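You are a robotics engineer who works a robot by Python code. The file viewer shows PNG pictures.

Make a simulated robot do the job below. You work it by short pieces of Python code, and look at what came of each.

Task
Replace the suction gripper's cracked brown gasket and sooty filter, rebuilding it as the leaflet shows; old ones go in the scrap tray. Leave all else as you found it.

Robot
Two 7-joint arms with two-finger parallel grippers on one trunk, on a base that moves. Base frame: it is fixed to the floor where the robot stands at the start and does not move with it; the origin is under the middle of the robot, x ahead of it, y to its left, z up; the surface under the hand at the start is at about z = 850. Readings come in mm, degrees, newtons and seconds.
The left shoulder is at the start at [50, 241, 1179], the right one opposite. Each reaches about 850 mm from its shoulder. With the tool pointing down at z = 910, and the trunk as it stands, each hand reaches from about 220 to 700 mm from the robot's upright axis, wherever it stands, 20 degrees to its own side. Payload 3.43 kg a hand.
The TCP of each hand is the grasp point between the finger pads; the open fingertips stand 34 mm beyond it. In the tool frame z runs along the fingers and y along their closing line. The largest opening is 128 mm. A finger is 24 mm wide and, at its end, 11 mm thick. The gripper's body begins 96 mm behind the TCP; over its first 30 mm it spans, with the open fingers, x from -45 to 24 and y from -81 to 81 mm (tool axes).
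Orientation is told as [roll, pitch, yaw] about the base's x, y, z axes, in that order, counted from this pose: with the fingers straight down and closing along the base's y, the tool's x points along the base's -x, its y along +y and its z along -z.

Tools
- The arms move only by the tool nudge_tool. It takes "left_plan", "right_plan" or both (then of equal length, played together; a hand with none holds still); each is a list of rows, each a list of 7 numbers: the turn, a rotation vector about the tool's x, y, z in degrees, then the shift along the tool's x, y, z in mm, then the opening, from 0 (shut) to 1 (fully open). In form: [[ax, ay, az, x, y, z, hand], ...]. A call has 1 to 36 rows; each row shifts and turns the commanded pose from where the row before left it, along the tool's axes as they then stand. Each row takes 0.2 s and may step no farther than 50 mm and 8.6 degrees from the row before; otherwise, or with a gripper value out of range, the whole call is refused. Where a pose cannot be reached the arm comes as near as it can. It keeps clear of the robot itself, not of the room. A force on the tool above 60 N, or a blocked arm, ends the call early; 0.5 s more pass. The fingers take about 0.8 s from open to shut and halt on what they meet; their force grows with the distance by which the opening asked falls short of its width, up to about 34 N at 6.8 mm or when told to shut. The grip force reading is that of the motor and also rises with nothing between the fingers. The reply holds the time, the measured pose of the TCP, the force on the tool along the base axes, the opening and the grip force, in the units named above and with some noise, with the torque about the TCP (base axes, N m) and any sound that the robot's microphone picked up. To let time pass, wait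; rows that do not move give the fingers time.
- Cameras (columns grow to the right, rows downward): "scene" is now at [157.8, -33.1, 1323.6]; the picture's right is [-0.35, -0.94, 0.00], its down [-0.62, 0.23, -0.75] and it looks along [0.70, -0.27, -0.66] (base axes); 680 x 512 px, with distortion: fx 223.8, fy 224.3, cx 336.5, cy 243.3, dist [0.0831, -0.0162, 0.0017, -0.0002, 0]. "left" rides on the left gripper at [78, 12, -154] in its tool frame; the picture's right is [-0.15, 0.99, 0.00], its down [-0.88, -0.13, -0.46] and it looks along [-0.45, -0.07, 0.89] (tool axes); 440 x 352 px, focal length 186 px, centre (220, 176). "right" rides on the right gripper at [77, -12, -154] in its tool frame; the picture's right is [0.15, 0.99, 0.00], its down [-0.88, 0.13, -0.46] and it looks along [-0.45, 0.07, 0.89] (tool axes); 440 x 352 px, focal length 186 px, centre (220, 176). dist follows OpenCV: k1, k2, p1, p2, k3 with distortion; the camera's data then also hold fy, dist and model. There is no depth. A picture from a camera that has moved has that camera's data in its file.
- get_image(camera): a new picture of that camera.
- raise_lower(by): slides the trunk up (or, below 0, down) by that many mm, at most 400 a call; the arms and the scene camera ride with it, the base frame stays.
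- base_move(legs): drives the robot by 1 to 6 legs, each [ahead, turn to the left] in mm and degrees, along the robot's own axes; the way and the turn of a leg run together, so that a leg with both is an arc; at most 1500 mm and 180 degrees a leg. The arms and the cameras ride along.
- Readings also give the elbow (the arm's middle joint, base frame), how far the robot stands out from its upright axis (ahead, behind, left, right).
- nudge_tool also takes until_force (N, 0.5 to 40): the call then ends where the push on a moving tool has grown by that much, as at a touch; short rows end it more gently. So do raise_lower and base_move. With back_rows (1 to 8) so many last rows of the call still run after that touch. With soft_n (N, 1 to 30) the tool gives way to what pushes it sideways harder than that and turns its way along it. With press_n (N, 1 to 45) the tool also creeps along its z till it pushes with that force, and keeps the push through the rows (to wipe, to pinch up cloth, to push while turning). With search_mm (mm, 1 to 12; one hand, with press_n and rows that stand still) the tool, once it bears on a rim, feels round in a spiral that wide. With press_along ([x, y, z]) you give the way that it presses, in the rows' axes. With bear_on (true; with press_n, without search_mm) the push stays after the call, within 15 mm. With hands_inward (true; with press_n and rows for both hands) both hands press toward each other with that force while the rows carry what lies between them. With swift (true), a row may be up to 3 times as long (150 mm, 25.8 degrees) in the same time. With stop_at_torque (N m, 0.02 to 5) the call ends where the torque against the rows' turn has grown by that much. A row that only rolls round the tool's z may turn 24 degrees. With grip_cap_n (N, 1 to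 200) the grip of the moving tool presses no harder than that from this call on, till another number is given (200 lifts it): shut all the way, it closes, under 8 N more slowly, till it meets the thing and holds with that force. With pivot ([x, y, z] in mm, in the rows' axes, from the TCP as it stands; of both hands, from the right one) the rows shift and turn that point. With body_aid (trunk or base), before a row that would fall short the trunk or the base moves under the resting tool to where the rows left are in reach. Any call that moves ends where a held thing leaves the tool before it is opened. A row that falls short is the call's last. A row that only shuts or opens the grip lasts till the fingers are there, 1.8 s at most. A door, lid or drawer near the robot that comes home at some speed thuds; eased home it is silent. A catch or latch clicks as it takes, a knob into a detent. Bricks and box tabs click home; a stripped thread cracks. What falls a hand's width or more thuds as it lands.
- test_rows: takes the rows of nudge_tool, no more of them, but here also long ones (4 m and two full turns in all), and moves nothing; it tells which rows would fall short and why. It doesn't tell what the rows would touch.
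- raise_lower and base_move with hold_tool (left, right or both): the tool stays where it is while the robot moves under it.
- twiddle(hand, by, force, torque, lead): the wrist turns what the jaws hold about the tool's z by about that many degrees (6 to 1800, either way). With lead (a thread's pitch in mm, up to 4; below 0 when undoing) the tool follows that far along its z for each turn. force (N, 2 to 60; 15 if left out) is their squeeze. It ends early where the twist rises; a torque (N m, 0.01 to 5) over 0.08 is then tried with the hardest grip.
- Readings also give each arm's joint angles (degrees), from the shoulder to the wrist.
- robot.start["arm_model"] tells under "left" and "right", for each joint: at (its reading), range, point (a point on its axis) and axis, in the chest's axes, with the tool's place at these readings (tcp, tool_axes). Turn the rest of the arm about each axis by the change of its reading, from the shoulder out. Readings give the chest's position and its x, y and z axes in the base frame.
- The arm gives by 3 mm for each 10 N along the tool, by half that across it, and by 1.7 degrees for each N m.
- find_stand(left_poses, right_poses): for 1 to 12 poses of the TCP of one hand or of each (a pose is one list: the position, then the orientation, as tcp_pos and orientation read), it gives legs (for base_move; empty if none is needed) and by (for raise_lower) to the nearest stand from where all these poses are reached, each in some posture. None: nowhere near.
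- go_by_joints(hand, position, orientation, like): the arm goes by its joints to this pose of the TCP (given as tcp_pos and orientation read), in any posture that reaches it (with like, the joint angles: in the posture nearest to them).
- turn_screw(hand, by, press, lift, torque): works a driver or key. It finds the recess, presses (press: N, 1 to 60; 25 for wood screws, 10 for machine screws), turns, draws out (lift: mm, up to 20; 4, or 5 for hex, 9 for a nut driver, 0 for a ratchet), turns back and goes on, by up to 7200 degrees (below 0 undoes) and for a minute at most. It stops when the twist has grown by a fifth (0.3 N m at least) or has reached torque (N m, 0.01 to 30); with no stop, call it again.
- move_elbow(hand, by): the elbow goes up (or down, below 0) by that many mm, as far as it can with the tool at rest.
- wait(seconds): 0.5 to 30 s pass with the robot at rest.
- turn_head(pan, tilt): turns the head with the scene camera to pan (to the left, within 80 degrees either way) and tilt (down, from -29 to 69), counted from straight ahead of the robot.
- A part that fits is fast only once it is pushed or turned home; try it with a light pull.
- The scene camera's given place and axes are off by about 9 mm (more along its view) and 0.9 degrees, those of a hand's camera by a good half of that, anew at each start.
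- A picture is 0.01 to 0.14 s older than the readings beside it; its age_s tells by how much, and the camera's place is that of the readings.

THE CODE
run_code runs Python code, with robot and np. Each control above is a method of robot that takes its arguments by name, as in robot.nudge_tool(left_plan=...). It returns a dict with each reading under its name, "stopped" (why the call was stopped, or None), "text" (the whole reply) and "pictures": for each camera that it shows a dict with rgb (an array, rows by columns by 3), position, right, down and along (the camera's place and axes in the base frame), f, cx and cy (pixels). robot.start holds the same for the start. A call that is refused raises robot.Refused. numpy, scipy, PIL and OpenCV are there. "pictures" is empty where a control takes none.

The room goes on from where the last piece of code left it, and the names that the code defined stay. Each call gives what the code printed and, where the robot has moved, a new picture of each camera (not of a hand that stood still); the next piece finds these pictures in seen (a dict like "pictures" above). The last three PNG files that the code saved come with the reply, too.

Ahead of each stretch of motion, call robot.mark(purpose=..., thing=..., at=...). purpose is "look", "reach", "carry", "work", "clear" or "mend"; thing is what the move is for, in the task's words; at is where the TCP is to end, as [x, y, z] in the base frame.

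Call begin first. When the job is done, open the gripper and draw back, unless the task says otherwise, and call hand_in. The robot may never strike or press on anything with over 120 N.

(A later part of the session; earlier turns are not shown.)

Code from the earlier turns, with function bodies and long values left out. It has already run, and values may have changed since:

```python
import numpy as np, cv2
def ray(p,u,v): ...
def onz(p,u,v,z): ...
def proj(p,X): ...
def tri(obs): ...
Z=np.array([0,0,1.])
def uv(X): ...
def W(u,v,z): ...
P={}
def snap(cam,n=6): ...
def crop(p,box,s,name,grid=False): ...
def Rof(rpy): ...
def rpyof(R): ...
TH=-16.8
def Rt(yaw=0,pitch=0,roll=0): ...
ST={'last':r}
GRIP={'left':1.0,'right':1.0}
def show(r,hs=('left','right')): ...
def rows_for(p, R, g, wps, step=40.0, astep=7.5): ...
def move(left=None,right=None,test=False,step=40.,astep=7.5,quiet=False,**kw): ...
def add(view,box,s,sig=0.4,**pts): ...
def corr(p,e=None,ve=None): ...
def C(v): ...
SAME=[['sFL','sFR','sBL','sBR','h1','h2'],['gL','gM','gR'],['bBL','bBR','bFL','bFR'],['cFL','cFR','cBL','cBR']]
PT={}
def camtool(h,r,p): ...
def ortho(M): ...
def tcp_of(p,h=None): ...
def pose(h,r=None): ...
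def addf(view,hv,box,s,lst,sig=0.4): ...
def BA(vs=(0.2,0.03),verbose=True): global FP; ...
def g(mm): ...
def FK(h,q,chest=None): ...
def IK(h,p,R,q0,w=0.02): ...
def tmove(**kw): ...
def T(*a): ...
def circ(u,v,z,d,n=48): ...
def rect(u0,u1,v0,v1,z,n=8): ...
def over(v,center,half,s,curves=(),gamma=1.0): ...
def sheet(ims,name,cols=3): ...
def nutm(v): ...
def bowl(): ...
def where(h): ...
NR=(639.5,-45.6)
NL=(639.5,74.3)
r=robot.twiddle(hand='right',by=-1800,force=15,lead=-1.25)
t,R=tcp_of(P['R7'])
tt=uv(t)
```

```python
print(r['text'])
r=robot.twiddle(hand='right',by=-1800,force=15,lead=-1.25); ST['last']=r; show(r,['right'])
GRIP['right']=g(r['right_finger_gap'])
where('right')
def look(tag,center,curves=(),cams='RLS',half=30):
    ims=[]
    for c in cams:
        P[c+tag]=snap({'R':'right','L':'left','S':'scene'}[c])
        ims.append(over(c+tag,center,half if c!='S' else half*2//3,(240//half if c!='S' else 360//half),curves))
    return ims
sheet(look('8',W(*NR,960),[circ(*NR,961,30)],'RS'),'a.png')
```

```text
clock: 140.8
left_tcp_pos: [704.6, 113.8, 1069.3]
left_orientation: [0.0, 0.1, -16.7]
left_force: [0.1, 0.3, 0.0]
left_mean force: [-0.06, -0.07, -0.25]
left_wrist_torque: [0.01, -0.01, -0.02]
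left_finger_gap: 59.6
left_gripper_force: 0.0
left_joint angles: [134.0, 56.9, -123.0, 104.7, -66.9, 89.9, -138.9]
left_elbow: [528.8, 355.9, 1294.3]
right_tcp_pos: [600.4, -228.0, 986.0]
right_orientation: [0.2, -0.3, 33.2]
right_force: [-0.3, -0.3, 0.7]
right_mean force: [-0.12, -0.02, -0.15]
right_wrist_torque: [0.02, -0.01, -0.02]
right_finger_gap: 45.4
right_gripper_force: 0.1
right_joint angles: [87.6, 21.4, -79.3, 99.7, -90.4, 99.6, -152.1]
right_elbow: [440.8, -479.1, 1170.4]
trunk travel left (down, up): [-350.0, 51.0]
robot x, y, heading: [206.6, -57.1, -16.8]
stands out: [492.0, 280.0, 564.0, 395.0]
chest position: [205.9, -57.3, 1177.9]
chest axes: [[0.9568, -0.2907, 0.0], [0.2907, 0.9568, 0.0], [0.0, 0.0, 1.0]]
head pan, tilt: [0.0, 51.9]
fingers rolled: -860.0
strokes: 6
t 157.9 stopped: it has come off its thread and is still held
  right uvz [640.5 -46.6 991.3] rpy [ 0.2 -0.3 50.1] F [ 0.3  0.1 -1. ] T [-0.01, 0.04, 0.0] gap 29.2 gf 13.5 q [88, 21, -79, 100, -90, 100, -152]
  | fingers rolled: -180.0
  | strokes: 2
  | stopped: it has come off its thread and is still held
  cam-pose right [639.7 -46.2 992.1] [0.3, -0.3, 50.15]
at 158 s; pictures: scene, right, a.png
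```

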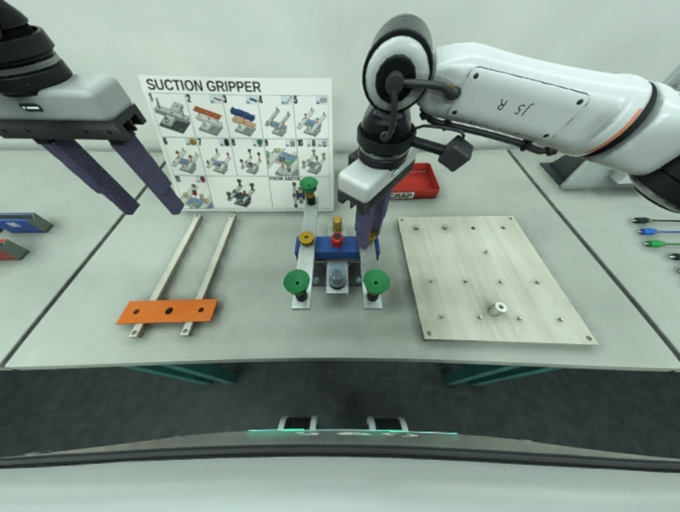

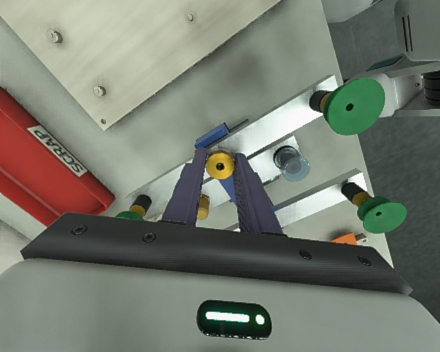

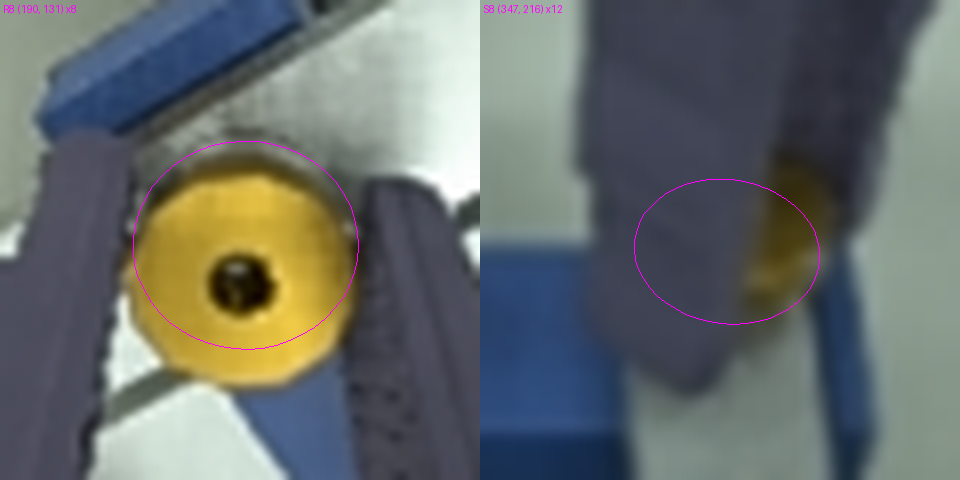

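```python
GRIP['right']=0.
def touch(h,dist,f=2.5,st=0.8,**kw):
    # straight down along the tool axis until touch
    n=int(np.ceil(dist/st)); rows=[[0,0,0,0,0,dist/n,GRIP[h]]]*n
    r=robot.nudge_tool(**{h+'_plan':rows},until_force=f,**kw); ST['last']=r; show(r,[h]); where(h); return r
PARK={'nutR':(668,-255),'nutL':(668,-190)}
robot.mark(purpose="carry",thing="right thumb nut",at=W(*PARK['nutR'],898).tolist())
t,R=pose('right'); tt=uv(t)
r=tmove(right=[(W(tt[0],tt[1],1004),R,0,6),(W(tt[0],tt[1]-5,1025),Rt(42),0),(W(655,-170,1010),Rt(-30),0),(W(*PARK['nutR'],935),Rt(-90),0),(W(*PARK['nutR'],904),Rt(-90),0,16)])
where('right')
sheet(look('9',W(*PARK['nutR'],875),[circ(*PARK['nutR'],861.5,18)],'RS'),'a.png')
sheet([over('S9',W(*NR,950),20,16),over('L7',W(*NL,950),20,16)],'b.png')
```

```text
25 rows; every row is in reach
t 163.4 stopped: None
  right uvz [ 668.2 -255.4  903.5] rpy [  0.    0.1 -89.8] F [ 0.3  0.2 -1.5] T [0.01, -0.01, -0.01] gap 28.9 gf 32.2 q [83, 53, -87, 104, -95, 88, -40]
  | right joints allow a turn about the tool's z of: [210.0, -130.0]
  cam-pose right [ 669.2 -254.3  903.4] [-0.05, 0.0, -89.66]
at 163 s; pictures: scene, right, a.png, b.png
```

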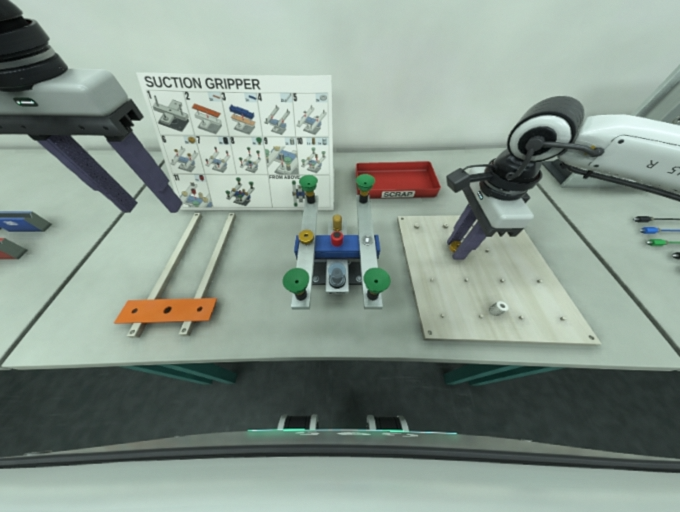

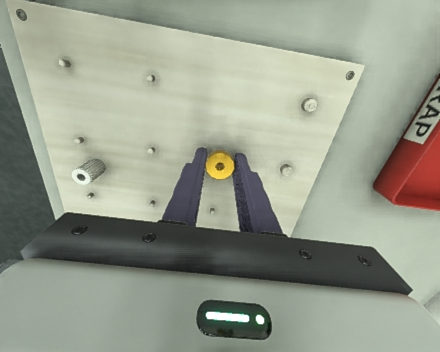

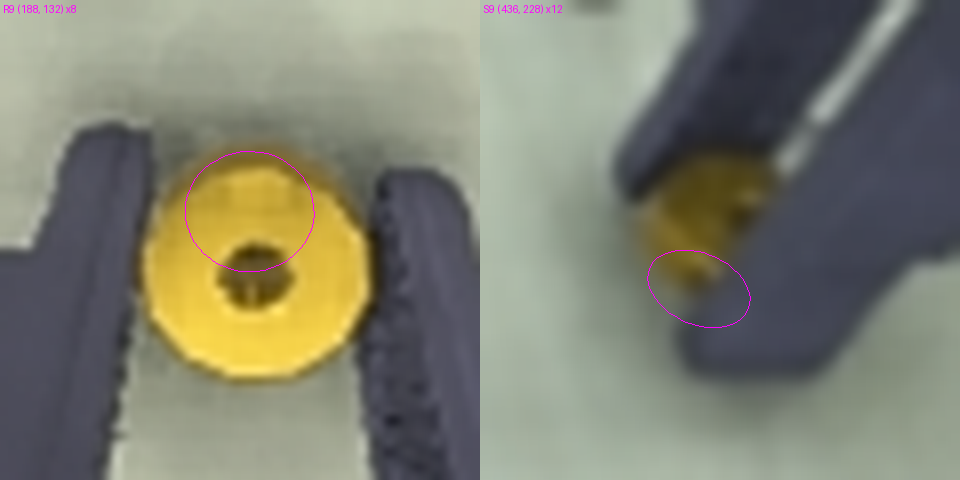

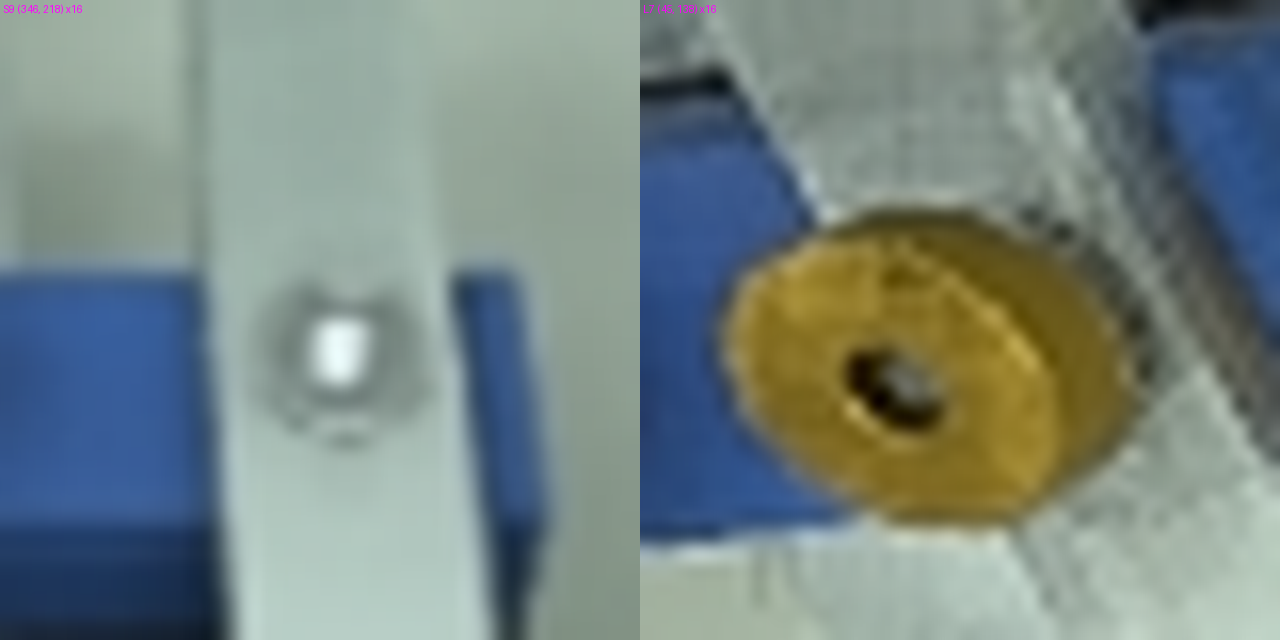

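```python
r=touch('right',9,f=2.5,st=0.9)
REL={}
REL['nutR']=pose('right')
```

```text
t 165.9 stopped: stopped in row 10 (right hand): the force on the tool changed by as much as was asked; the commanded pose now lies on the row's line, as far along as the tool got
  right uvz [ 669.3 -254.6  897.9] rpy [  0.    0.1 -89.8] F [-0.1 -0.3  1.6] T [-0.04, -0.03, 0.01] gap 28.9 gf 33.0 q [82, 53, -88, 104, -95, 88, -40]
  | right joints allow a turn about the tool's z of: [210.0, -130.0]
  | stopped in row 10 (right hand): the force on the tool changed by as much as was asked; the commanded pose now lies on the row's line, as far along as the tool got
  cam-pose right [ 668.2 -254.2  897.9] [-0.08, -0.04, -89.67]
at 166 s; pictures: scene, right
```

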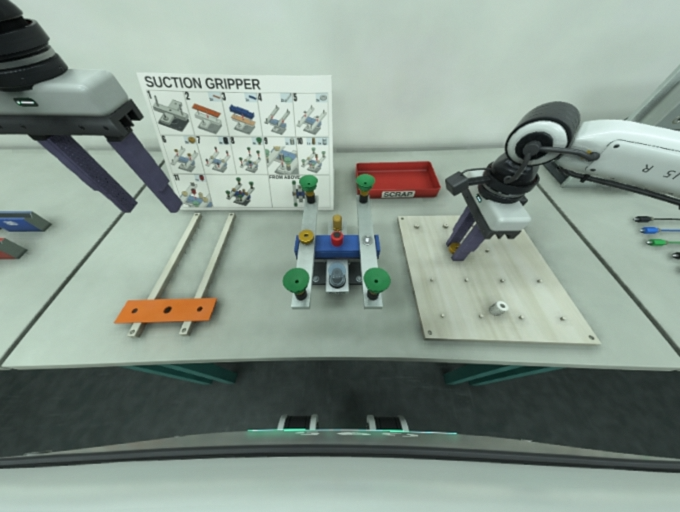

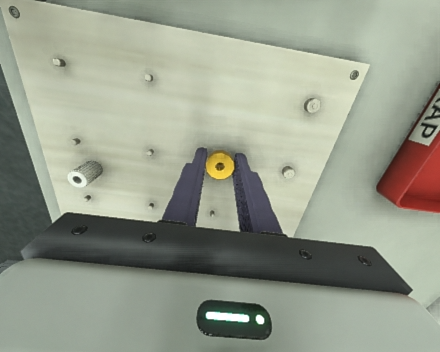

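```python
P['R10']=snap('right')
crop(P['R10'],(260,55,380,200),8,'a.png',True)
crop(P['R10'],(0,0,240,230),5,'b.png',True)
t,R=REL['nutR']; tt=uv(t)
robot.mark(purpose="clear",thing="right thumb nut",at=W(tt[0],tt[1],935).tolist())
r=move(right=[(None,None,g(44))],quiet=True)
robot.mark(purpose="reach",thing="left thumb nut",at=W(*NL,982).tolist())
r=tmove(right=[(W(tt[0],tt[1],935),R,g(44),20),(W(655,-190,1005),Rt(-90),g(44)),(W(642,-100,1025),Rt(-90),g(44)),(W(NL[0],55,1025),Rt(-90),g(44)),(W(*NL,1004),Rt(-90),g(44)),(W(*NL,982),Rt(-90),g(44),12)])
t,R=where('right'); tt=uv(t)
sheet(look('11',W(*NL,960),[circ(*NL,961,30),circ(tt[0],tt[1],961,8)],'RL'),'c.png')
```

```text
15 rows; every row is in reach
t 170.0 stopped: None
  right uvz [642.4  73.9 980.9] rpy [  0.1  -0.1 -90.3] F [-0.5 -0.6  2.2] T [0.01, 0.05, 0.01] gap 43.9 gf 0.1 q [94, 0, -86, 80, -87, 94, -9]
  | right joints allow a turn about the tool's z of: [180.0, -160.0]
  cam-pose right [643.1  73.9 980.5] [0.04, 0.04, -90.31]
at 170 s; pictures: scene, right, a.png, b.png, c.png
```

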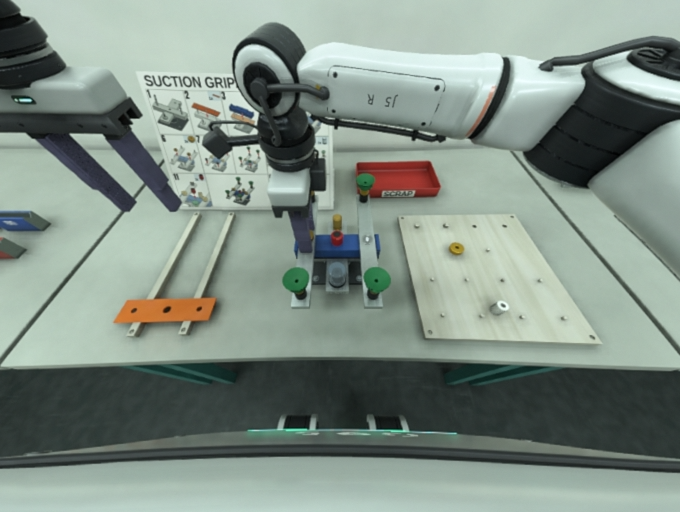

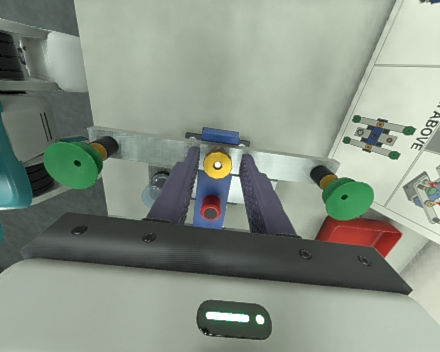

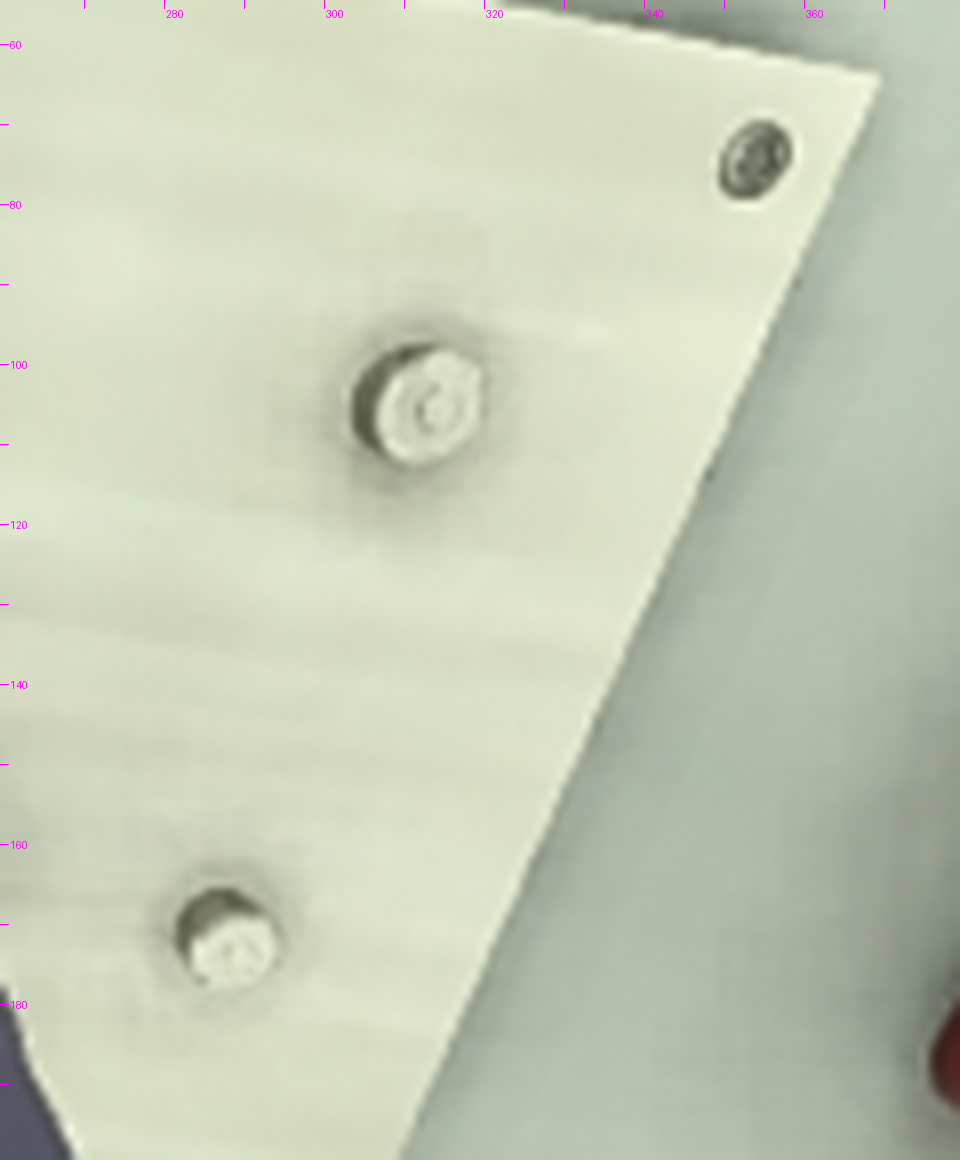

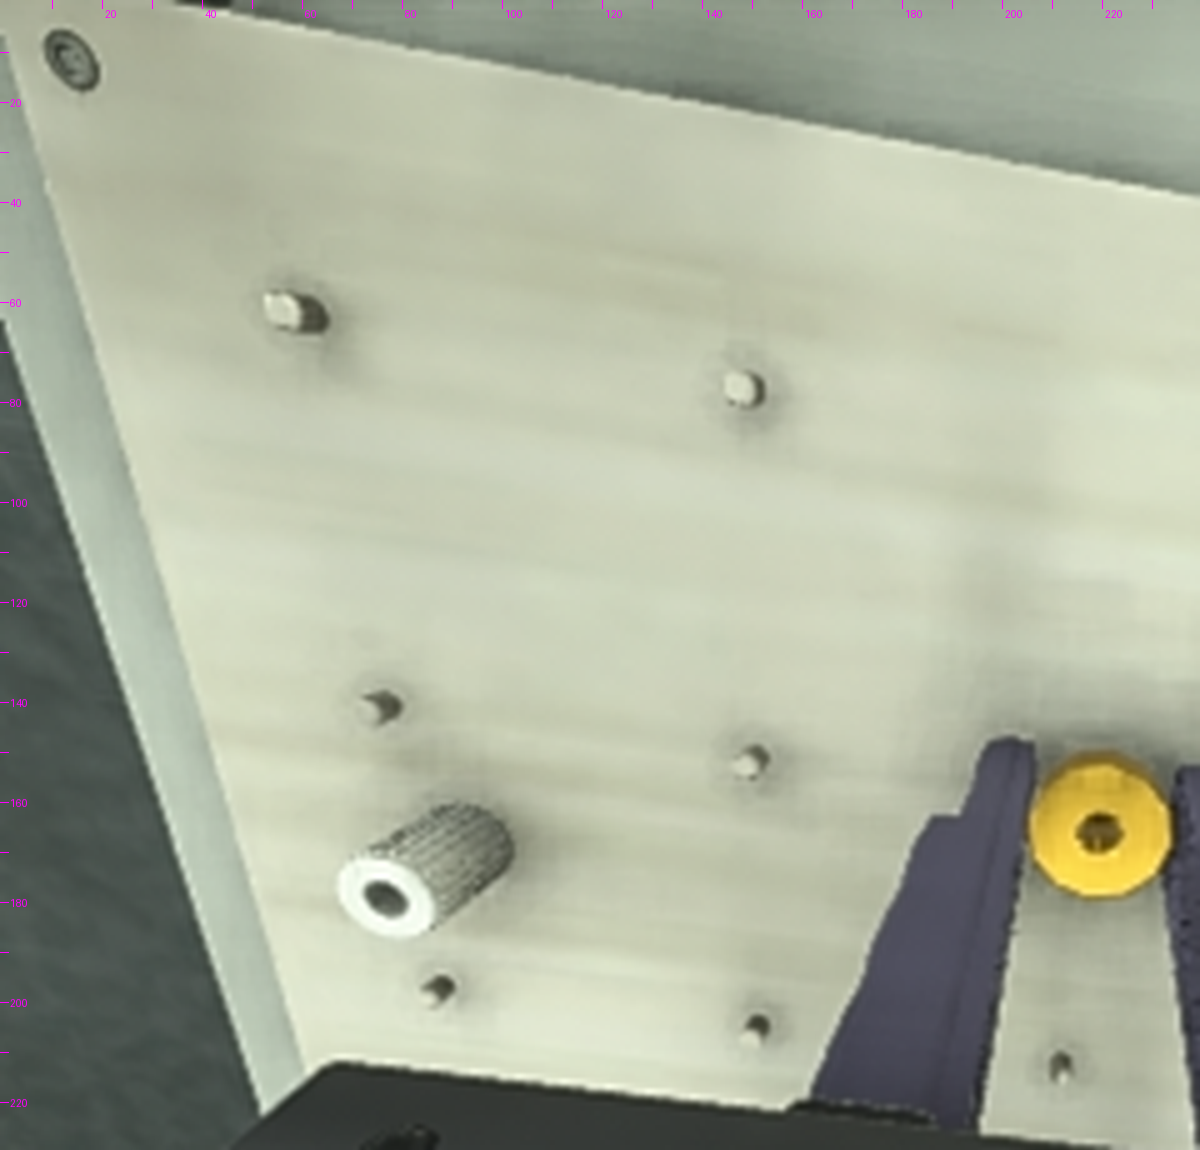

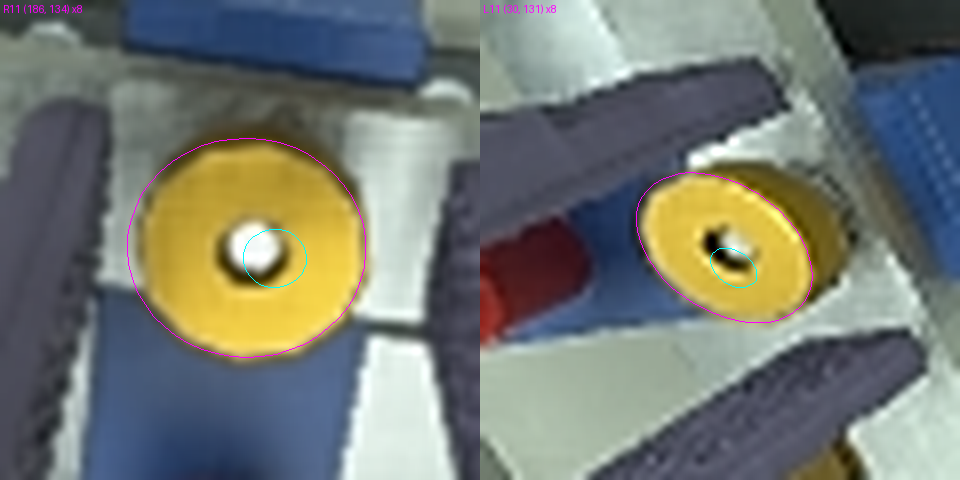

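```python
def pix(v,box,s,x,y,z): return uv(onz(C(v),box[0]+x/s-0.5,box[1]+y/s-0.5,z))
n=pix('R11',(186,134),8,253,251,961); print(n)
robot.mark(purpose="work",thing="left thumb nut",at=W(*NL,992).tolist())
r=move(right=[(W(n[0],n[1],982),Rt(-90),g(37))]); where('right')
for i in range(2):
    r=robot.twiddle(hand='right',by=-1800,force=20 if i==0 else 15,lead=-1.25,**({'torque':0.8} if i==0 else {})); ST['last']=r; show(r,['right'])
    if r['stopped']: break
GRIP['right']=g(r['right_finger_gap'])
t,R=where('right'); tt=uv(t)
sheet(look('12',W(*NL,960),[circ(*NL,961,30),circ(tt[0],tt[1],961,8)],'RL'),'c.png')
```

```text
[640.3  74.5 961. ]
t 170.7 stopped: None
  right uvz [639.6  73.4 981.4] rpy [  0.1  -0.1 -90.3] F [ 0.4  0.3 -0.2] T [0.0, 0.01, 0.03] gap 36.9 gf 0.0 q [94, 0, -86, 81, -87, 94, -9]
  | right joints allow a turn about the tool's z of: [180.0, -160.0]
  cam-pose right [639.4  73.7 982.2] [-0.0, -0.02, -90.2]
t 232.2 stopped: None
  right uvz [638.6  74.2 985.8] rpy [ 0.4  0.  50.1] F [ 0.3 -0.9 -0.2] T [0.02, 0.0, -0.01] gap 45.3 gf 0.1 q [93, 0, -85, 81, -87, 95, -150]
  | fingers rolled: -860.0
  | strokes: 6
t 288.8 stopped: it has come off its thread and is still held
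  right uvz [639.2  73.9 992.5] rpy [ 0.3  0.6 50.5] F [0.5 0.3 0.1] T [0.0, -0.02, 0.02] gap 29.5 gf 13.4 q [94, 0, -84, 80, -87, 96, -150]
  | fingers rolled: -720.0
  | strokes: 5
  | stopped: it has come off its thread and is still held
  cam-pose right [638.2  74.3 992.3] [0.31, 0.59, 50.53]
at 289 s; pictures: scene, right, c.png
```

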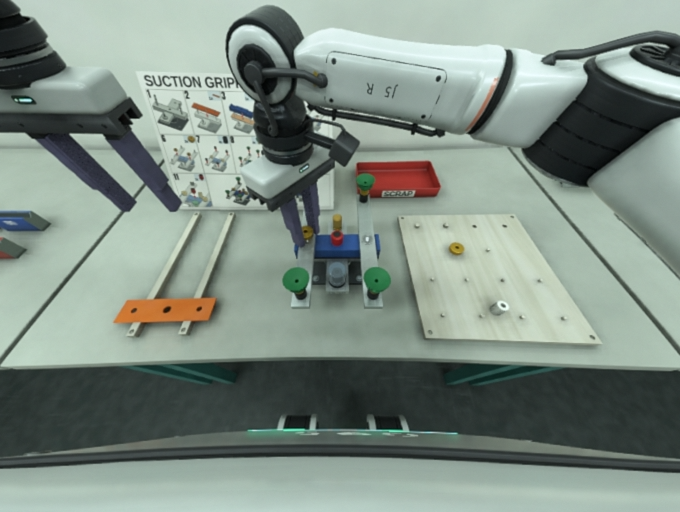

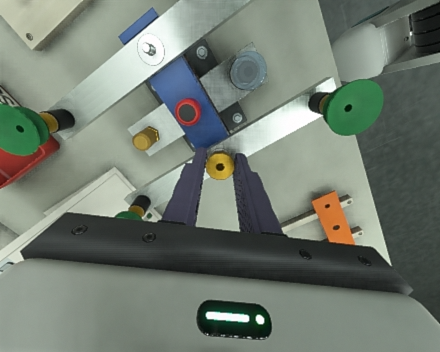

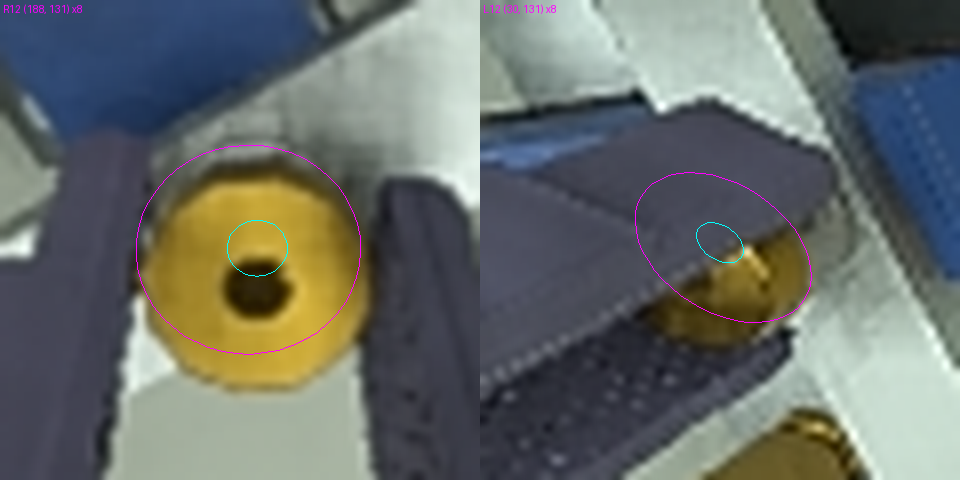

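```python
GRIP['right']=0.
robot.mark(purpose="carry",thing="left thumb nut",at=W(*PARK['nutL'],898).tolist())
t,R=pose('right'); tt=uv(t)
r=tmove(right=[(W(tt[0],tt[1],1004),R,0,6),(W(tt[0],tt[1]-5,1028),Rt(44),0),(W(645,-100,1025),Rt(-35),0),(W(660,-165,990),Rt(-68),0),(W(*PARK['nutL'],935),Rt(-90),0),(W(*PARK['nutL'],905),Rt(-90),0,16)])
t,R=where('right')
r=touch('right',t[2]-894,f=2.5,st=0.9)
REL['nutL']=pose('right')
P['R13']=snap('right');P['L13']=snap('left');P['S13']=snap('scene')
def wm(c): return [circ(*c,944.5,24),circ(*c,942,24),circ(*c,958,8)]
sheet([over('R12',W(*NR,945),24,10),over('L13',W(*NL,945),24,10),over('S13',W(*NL,945),15,16),over('R12',W(*NR,945),24,10,wm(NR)),over('L13',W(*NL,945),24,10,wm(NL)),over('S13',W(*NL,945),15,16,wm(NL))],'a.png')
crop(P['R13'],(250,120,350,240),10,'b.png',True)
```

```text
24 rows; every row is in reach
t 294.1 stopped: None
  right uvz [ 667.4 -192.5  905.1] rpy [  0.    0.2 -89.7] F [-0.5  0.  -0.7] T [0.0, 0.0, 0.01] gap 29.0 gf 32.3 q [85, 44, -91, 103, -94, 87, -31]
  | right joints allow a turn about the tool's z of: [200.0, -140.0]
  cam-pose right [ 668.5 -191.8  906.9] [-0.02, 0.19, -89.67]
t 296.6 stopped: stopped in row 10 (right hand): the force on the tool changed by as much as was asked; the commanded pose now lies on the row's line, as far along as the tool got
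  right uvz [ 668.2 -190.9  899. ] rpy [  0.    0.1 -90.2] F [-0.2 -0.5 -0.3] T [-0.06, 0.01, 0.0] gap 29.0 gf 32.7 q [84, 44, -91, 103, -95, 86, -30]
  | right joints allow a turn about the tool's z of: [200.0, -140.0]
  | stopped in row 10 (right hand): the force on the tool changed by as much as was asked; the commanded pose now lies on the row's line, as far along as the tool got
  cam-pose right [ 668.3 -190.2  897.5] [-0.07, 0.09, -90.04]
at 297 s; pictures: scene, right, a.png, b.png
```

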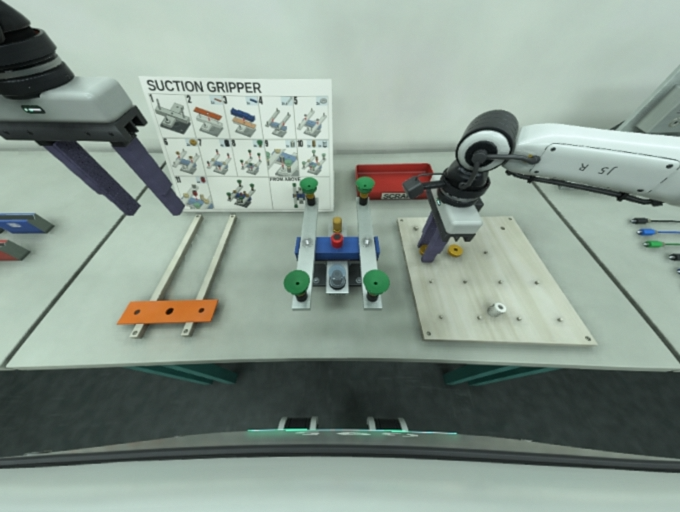

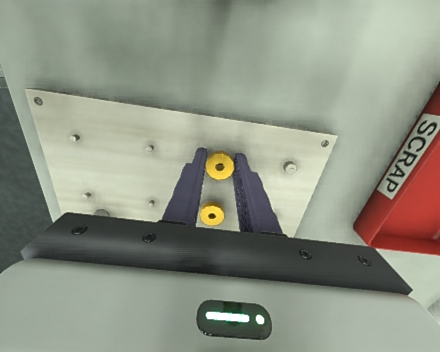

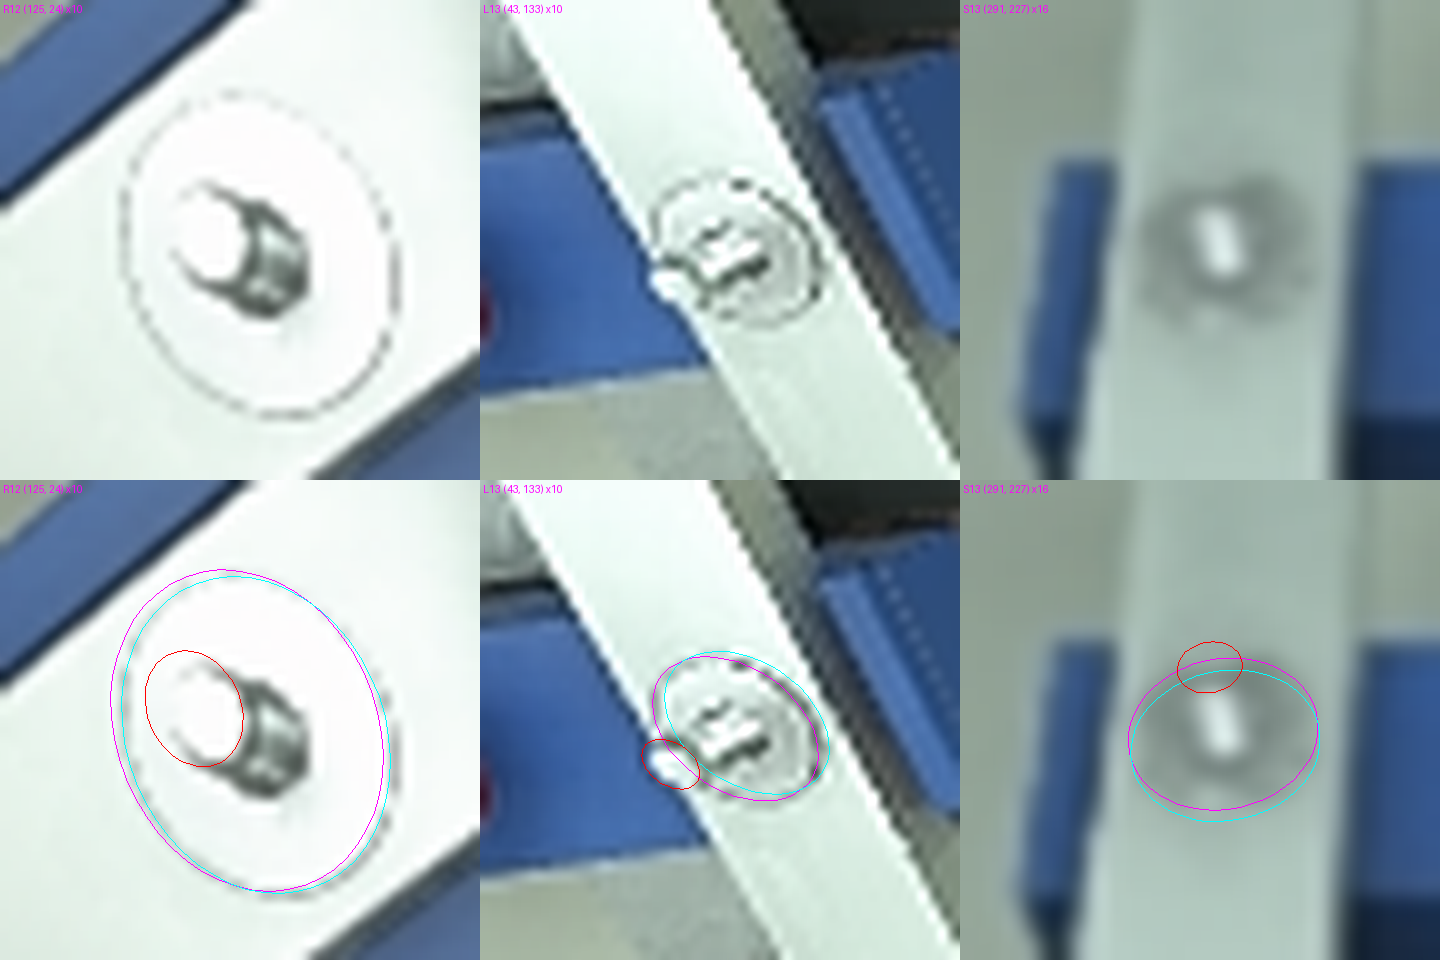

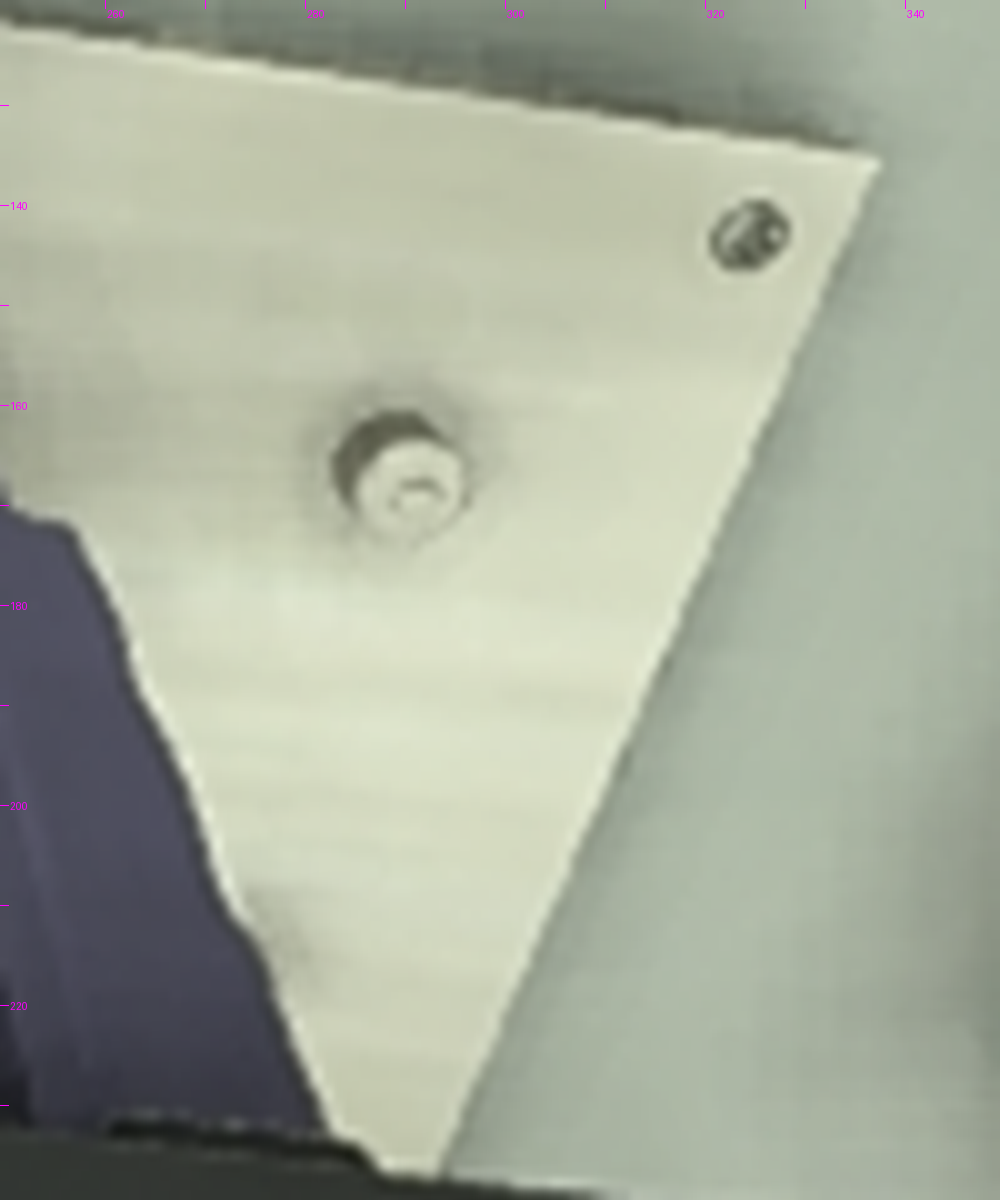

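```python
for k in ('L3','L6','L7','L11','L12','L13'):
    t,R=tcp_of(P[k]); 
    a=cv2.cvtColor(P['L3']['rgb'],cv2.COLOR_RGB2GRAY)[10:100,160:300].astype(np.float32); b=cv2.cvtColor(P[k]['rgb'],cv2.COLOR_RGB2GRAY)[10:100,160:300].astype(np.float32)
    wm_=np.eye(2,3,dtype=np.float32); _,wm_=cv2.findTransformECC(a,b,wm_,cv2.MOTION_TRANSLATION)
    print(k,np.round(uv(t),2).tolist(),np.round(rpyof(R)-[0,0,TH],2).tolist(),'img shift',np.round(wm_[:,2],2).tolist(),'pred',np.round(proj(C(k),PT['gM'])-proj(C('L3'),PT['gM']),2).tolist())
add('R10',(260,55),8,sBL=(755,160),w1=(432,405),w2=(233,951))
add('R10',(0,0),5,sFL=(72,60),fil=(386,898))
add('R13',(250,120),10,sBL=(750,236),w1=(412,491))
add('R1',(160,45),6,0.6,w1=(720,990),w2=(541,971))
add('L1',(0,20),7,0.6,w1=(952,1062),w2=(764,1087))
SAME.append(['w1','w2'])
BA(vs=(0.4,0.05),verbose=['w1','w2','fil','nL','nR','sBL','sFL','red'])
```

```text
L3 [640.37, 313.46, 1071.02] [0.02, 0.06, 0.0] img shift [-0.0, 0.0] pred [0.0, 0.0]
L6 [640.33, 313.56, 1071.01] [0.02, 0.06, 0.01] img shift [0.029999999329447746, 0.05000000074505806] pred [-0.18, 0.08]
L7 [640.33, 313.55, 1071.01] [0.02, 0.06, 0.01] img shift [0.009999999776482582, 0.07999999821186066] pred [-0.17, 0.09]
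L11 [640.18, 313.5, 1071.13] [0.02, 0.05, 0.0] img shift [0.029999999329447746, 0.11999999731779099] pred [-0.15, 0.16]
L12 [640.32, 313.56, 1071.01] [0.02, 0.06, 0.0] img shift [0.0, 0.12999999523162842] pred [-0.2, 0.09]
L13 [640.22, 313.52, 1071.01] [0.02, 0.07, 0.01] img shift [0.029999999329447746, -0.009999999776482582] pred [-0.14, 0.17]
rms 0.48587375173996017 bad [('S0', 'bBL', [-1.6, 0.2]), ('S0', 'bFR', [-0.3, -1.8])]
fingers [11.1 33.9] [-2.5 -1.1 -0.4 -0.3  0.8 -1.1  0.2  3.7  1.4  1.   1.3 -0.2 -0.3  0.6 -0.7 -1.   0.1  0.  -1.4 -1.5]
scene [-3.06, 0.1, 1.67, -1.51, -0.96, 0.24] [0.91, 0.97, 0.77, 0.1, 0.1, 0.08]
left [-2.07, -1.04, 10.1, -0.6, 0.15, 0.21] [0.43, 0.52, 0.74, 0.11, 0.08, 0.08]
right [-0.21, 0.97, 1.9, -0.02, 0.16, -0.06] [0.44, 0.49, 0.7, 0.1, 0.08, 0.08]
w1 [ 743.9 -185.3  869.9] [0.6 0.6 1.4]
w2 [ 743.6 -255.3  869.9] [0.7 0.8 1.4]
fil [ 531.4 -284.7  889.8] [0.4 0.4 0.9]
nL [639.3  74.2 961.2] [0.5 0.4 0.9]
nR [639.2 -45.6 961.6] [0.4 0.4 0.9]
sBL [ 773.5 -155.4  861.9] [0.6 0.5 0.9]
sFL [ 490.  -155.6  861.9] [0.4 0.4 0.9]
red [639.5  14.5 963.5] [0.4 0.4 0.9]
at 297 s; pictures: none, as the robot has not moved
```

```python
NR=(639.4,-45.6); NL=(639.5,74.3)
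t,R=REL['nutL']; tt=uv(t)
robot.mark(purpose="clear",thing="left thumb nut",at=W(tt[0],tt[1],935).tolist())
r=move(right=[(None,None,g(42))],quiet=True)
robot.mark(purpose="reach",thing="right washer",at=W(*NR,976).tolist())
r=tmove(right=[(W(tt[0],tt[1],935),R,g(42),20),(W(655,-140,1000),Rt(-90),g(38)),(W(642,-70,1015),Rt(-90),g(36)),(W(*NR,1002),Rt(-90),g(36)),(W(*NR,984),Rt(-90),g(36),12)])
t,R=where('right'); tt=uv(t)
ims=look('14',W(*NR,945),[circ(*NR,944,24),circ(*NR,957,8),circ(tt[0],tt[1],944,10)],'R',20)
sheet([over('R14',W(*NR,945),20,12)]+ims+[over('R14',W(*NL,945),20,12,[circ(*NL,944,24),circ(*NL,957,8)])],'a.png')
```

```text
10 rows; every row is in reach
t 300.0 stopped: None
  right uvz [640.5 -45.5 982.9] rpy [  0.   -0.3 -89.7] F [-0.3 -0.3  0. ] T [-0.03, -0.02, 0.01] gap 35.9 gf 0.0 q [93, 22, -87, 99, -86, 94, -12]
  | right joints allow a turn about the tool's z of: [180.0, -160.0]
  cam-pose right [640.  -45.2 983.9] [-0.07, -0.19, -89.7]
at 300 s; pictures: scene, right, a.png
```

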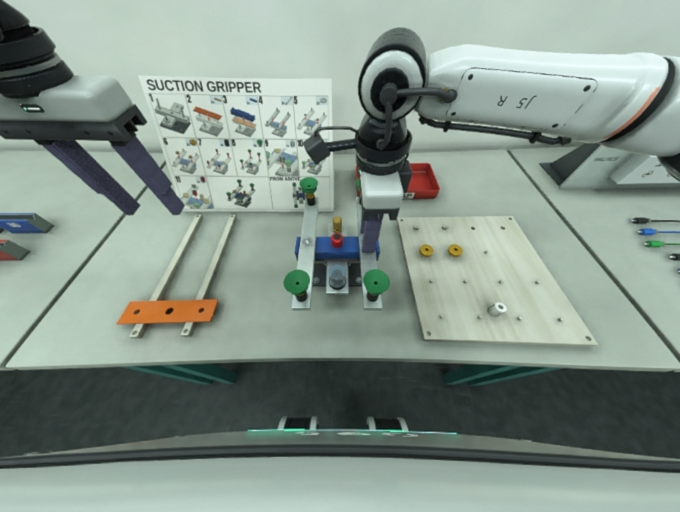

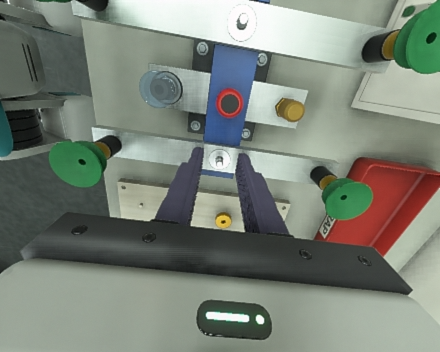

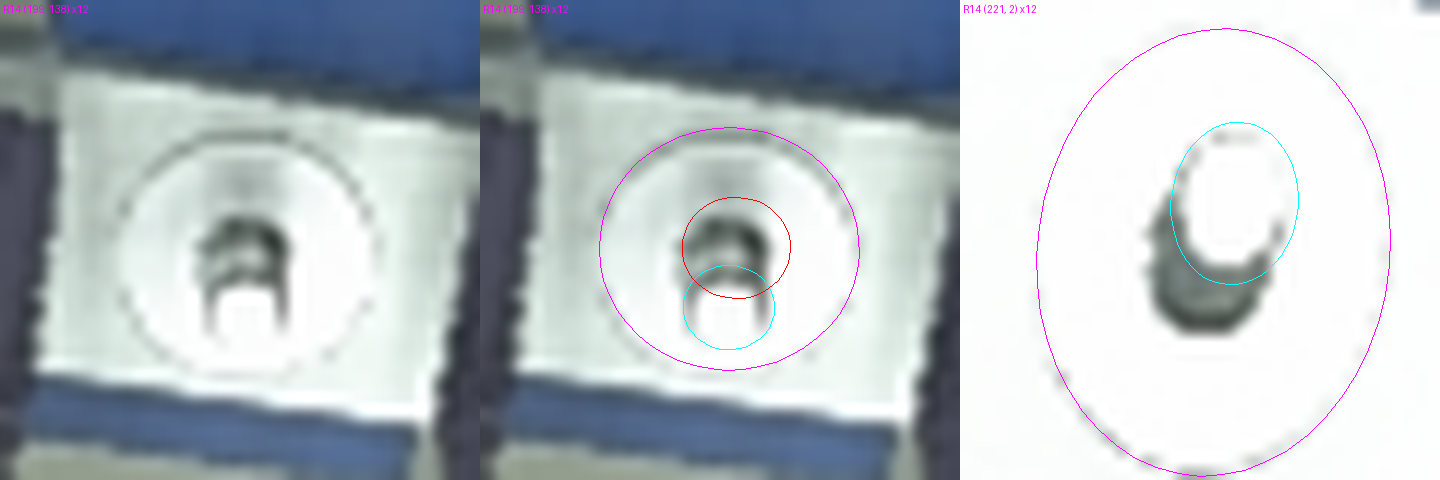

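```python
n=pix('R14',(199,138),12,246,256,944); print(n)
def touch_to(h,p,R=None,f=2.5,st=0.8,grip=None,**kw):
    r=move(**{h:[(p,R,grip,st)]},until_force=f,**kw); where(h); return r
robot.mark(purpose="reach",thing="right washer",at=W(n[0],n[1],976).tolist())
r=move(right=[(W(n[0],n[1],979.5),Rt(-90),g(32),2.5),(W(n[0],n[1],974),Rt(-90),g(32),0.6)],until_force=2.0); where('right')
```

```text
[639.1 -46.  944. ]
t 301.2 stopped: stopped in row 3 (right hand): the force on the tool changed by as much as was asked; the commanded pose now lies on the row's line, as far along as the tool got
  right uvz [639.7 -45.4 980.4] rpy [  0.    0.1 -90.3] F [-0.6  0.   0.5] T [0.0, -0.01, 0.01] gap 32.1 gf 0.0 q [93, 22, -87, 100, -86, 94, -12]
  | right joints allow a turn about the tool's z of: [180.0, -160.0]
  | stopped in row 3 (right hand): the force on the tool changed by as much as was asked; the commanded pose now lies on the row's line, as far along as the tool got
  cam-pose right [640.  -45.7 981.6] [-0.02, 0.16, -90.15]
at 301 s; pictures: scene, right
```

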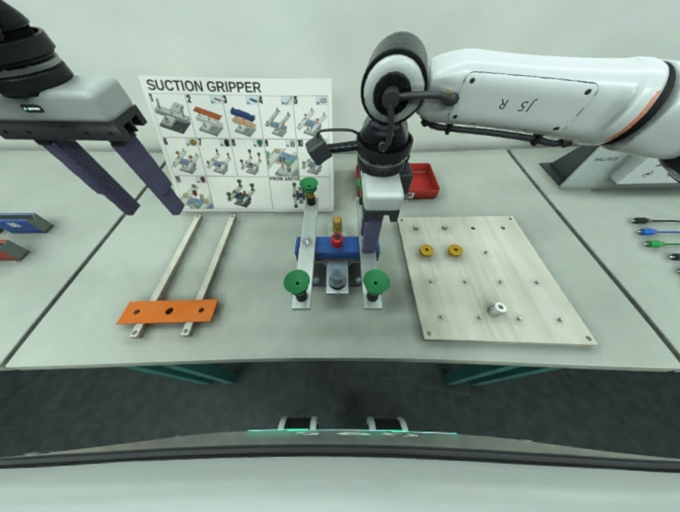

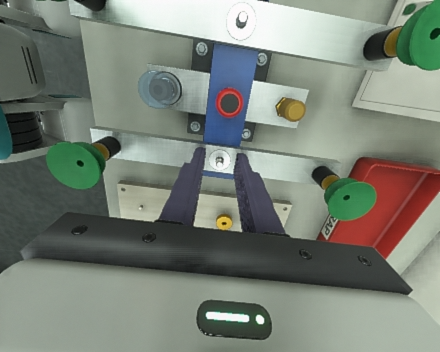

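```python
r=move(right=[(W(n[0],n[1],973.5),Rt(-90),g(32),0.7)],until_force=3.5); where('right')
```

```text
t 302.5 stopped: stopped in row 4 (right hand): the force on the tool changed by as much as was asked; the commanded pose now lies on the row's line, as far along as the tool got
  right uvz [639.7 -45.3 980.3] rpy [  0.    0.1 -90.3] F [-0.7 -0.9  1.2] T [0.0, -0.01, 0.0] gap 32.1 gf 0.1 q [93, 22, -87, 100, -86, 94, -12]
  | right joints allow a turn about the tool's z of: [180.0, -160.0]
  | stopped in row 4 (right hand): the force on the tool changed by as much as was asked; the commanded pose now lies on the row's line, as far along as the tool got
  cam-pose right [640.  -45.7 981.6] [-0.01, 0.15, -90.15]
at 302 s; pictures: scene
```

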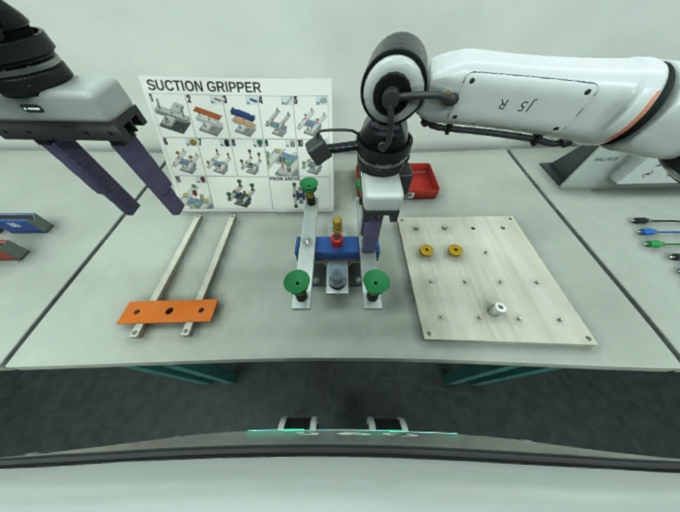

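```python
def fing(hv,gap,L=34,hw=11.1):
    t,R=tcp_of(P[hv]); cs=[]
    for s in (-1,1):
        cs.append([t+R@np.array(a) for a in ([hw,s*gap/2,L-25],[hw,s*gap/2,L],[-hw,s*gap/2,L],[-hw,s*gap/2,L-25],[-hw,s*gap/2,L],[-hw,s*(gap/2+11),L],[hw,s*(gap/2+11),L],[hw,s*gap/2,L])])
    return cs
P['R15']=snap('right');P['S15']=snap('scene')
t11=tcp_of(P['R11'])[0]; t15=tcp_of(P['R15'])[0]; t13=tcp_of(P['R13'])[0]
sheet([over('L11',t11-34*Z,40,8,fing('R11',43.9)),over('R11',t11-34*Z,40,8,fing('R11',43.9)),over('S15',t15-34*Z,20,16,fing('R15',32)),over('S13',t13-34*Z,20,16,fing('R13',29))],'a.png',2)
```

```text
at 302 s; pictures: a.png
```

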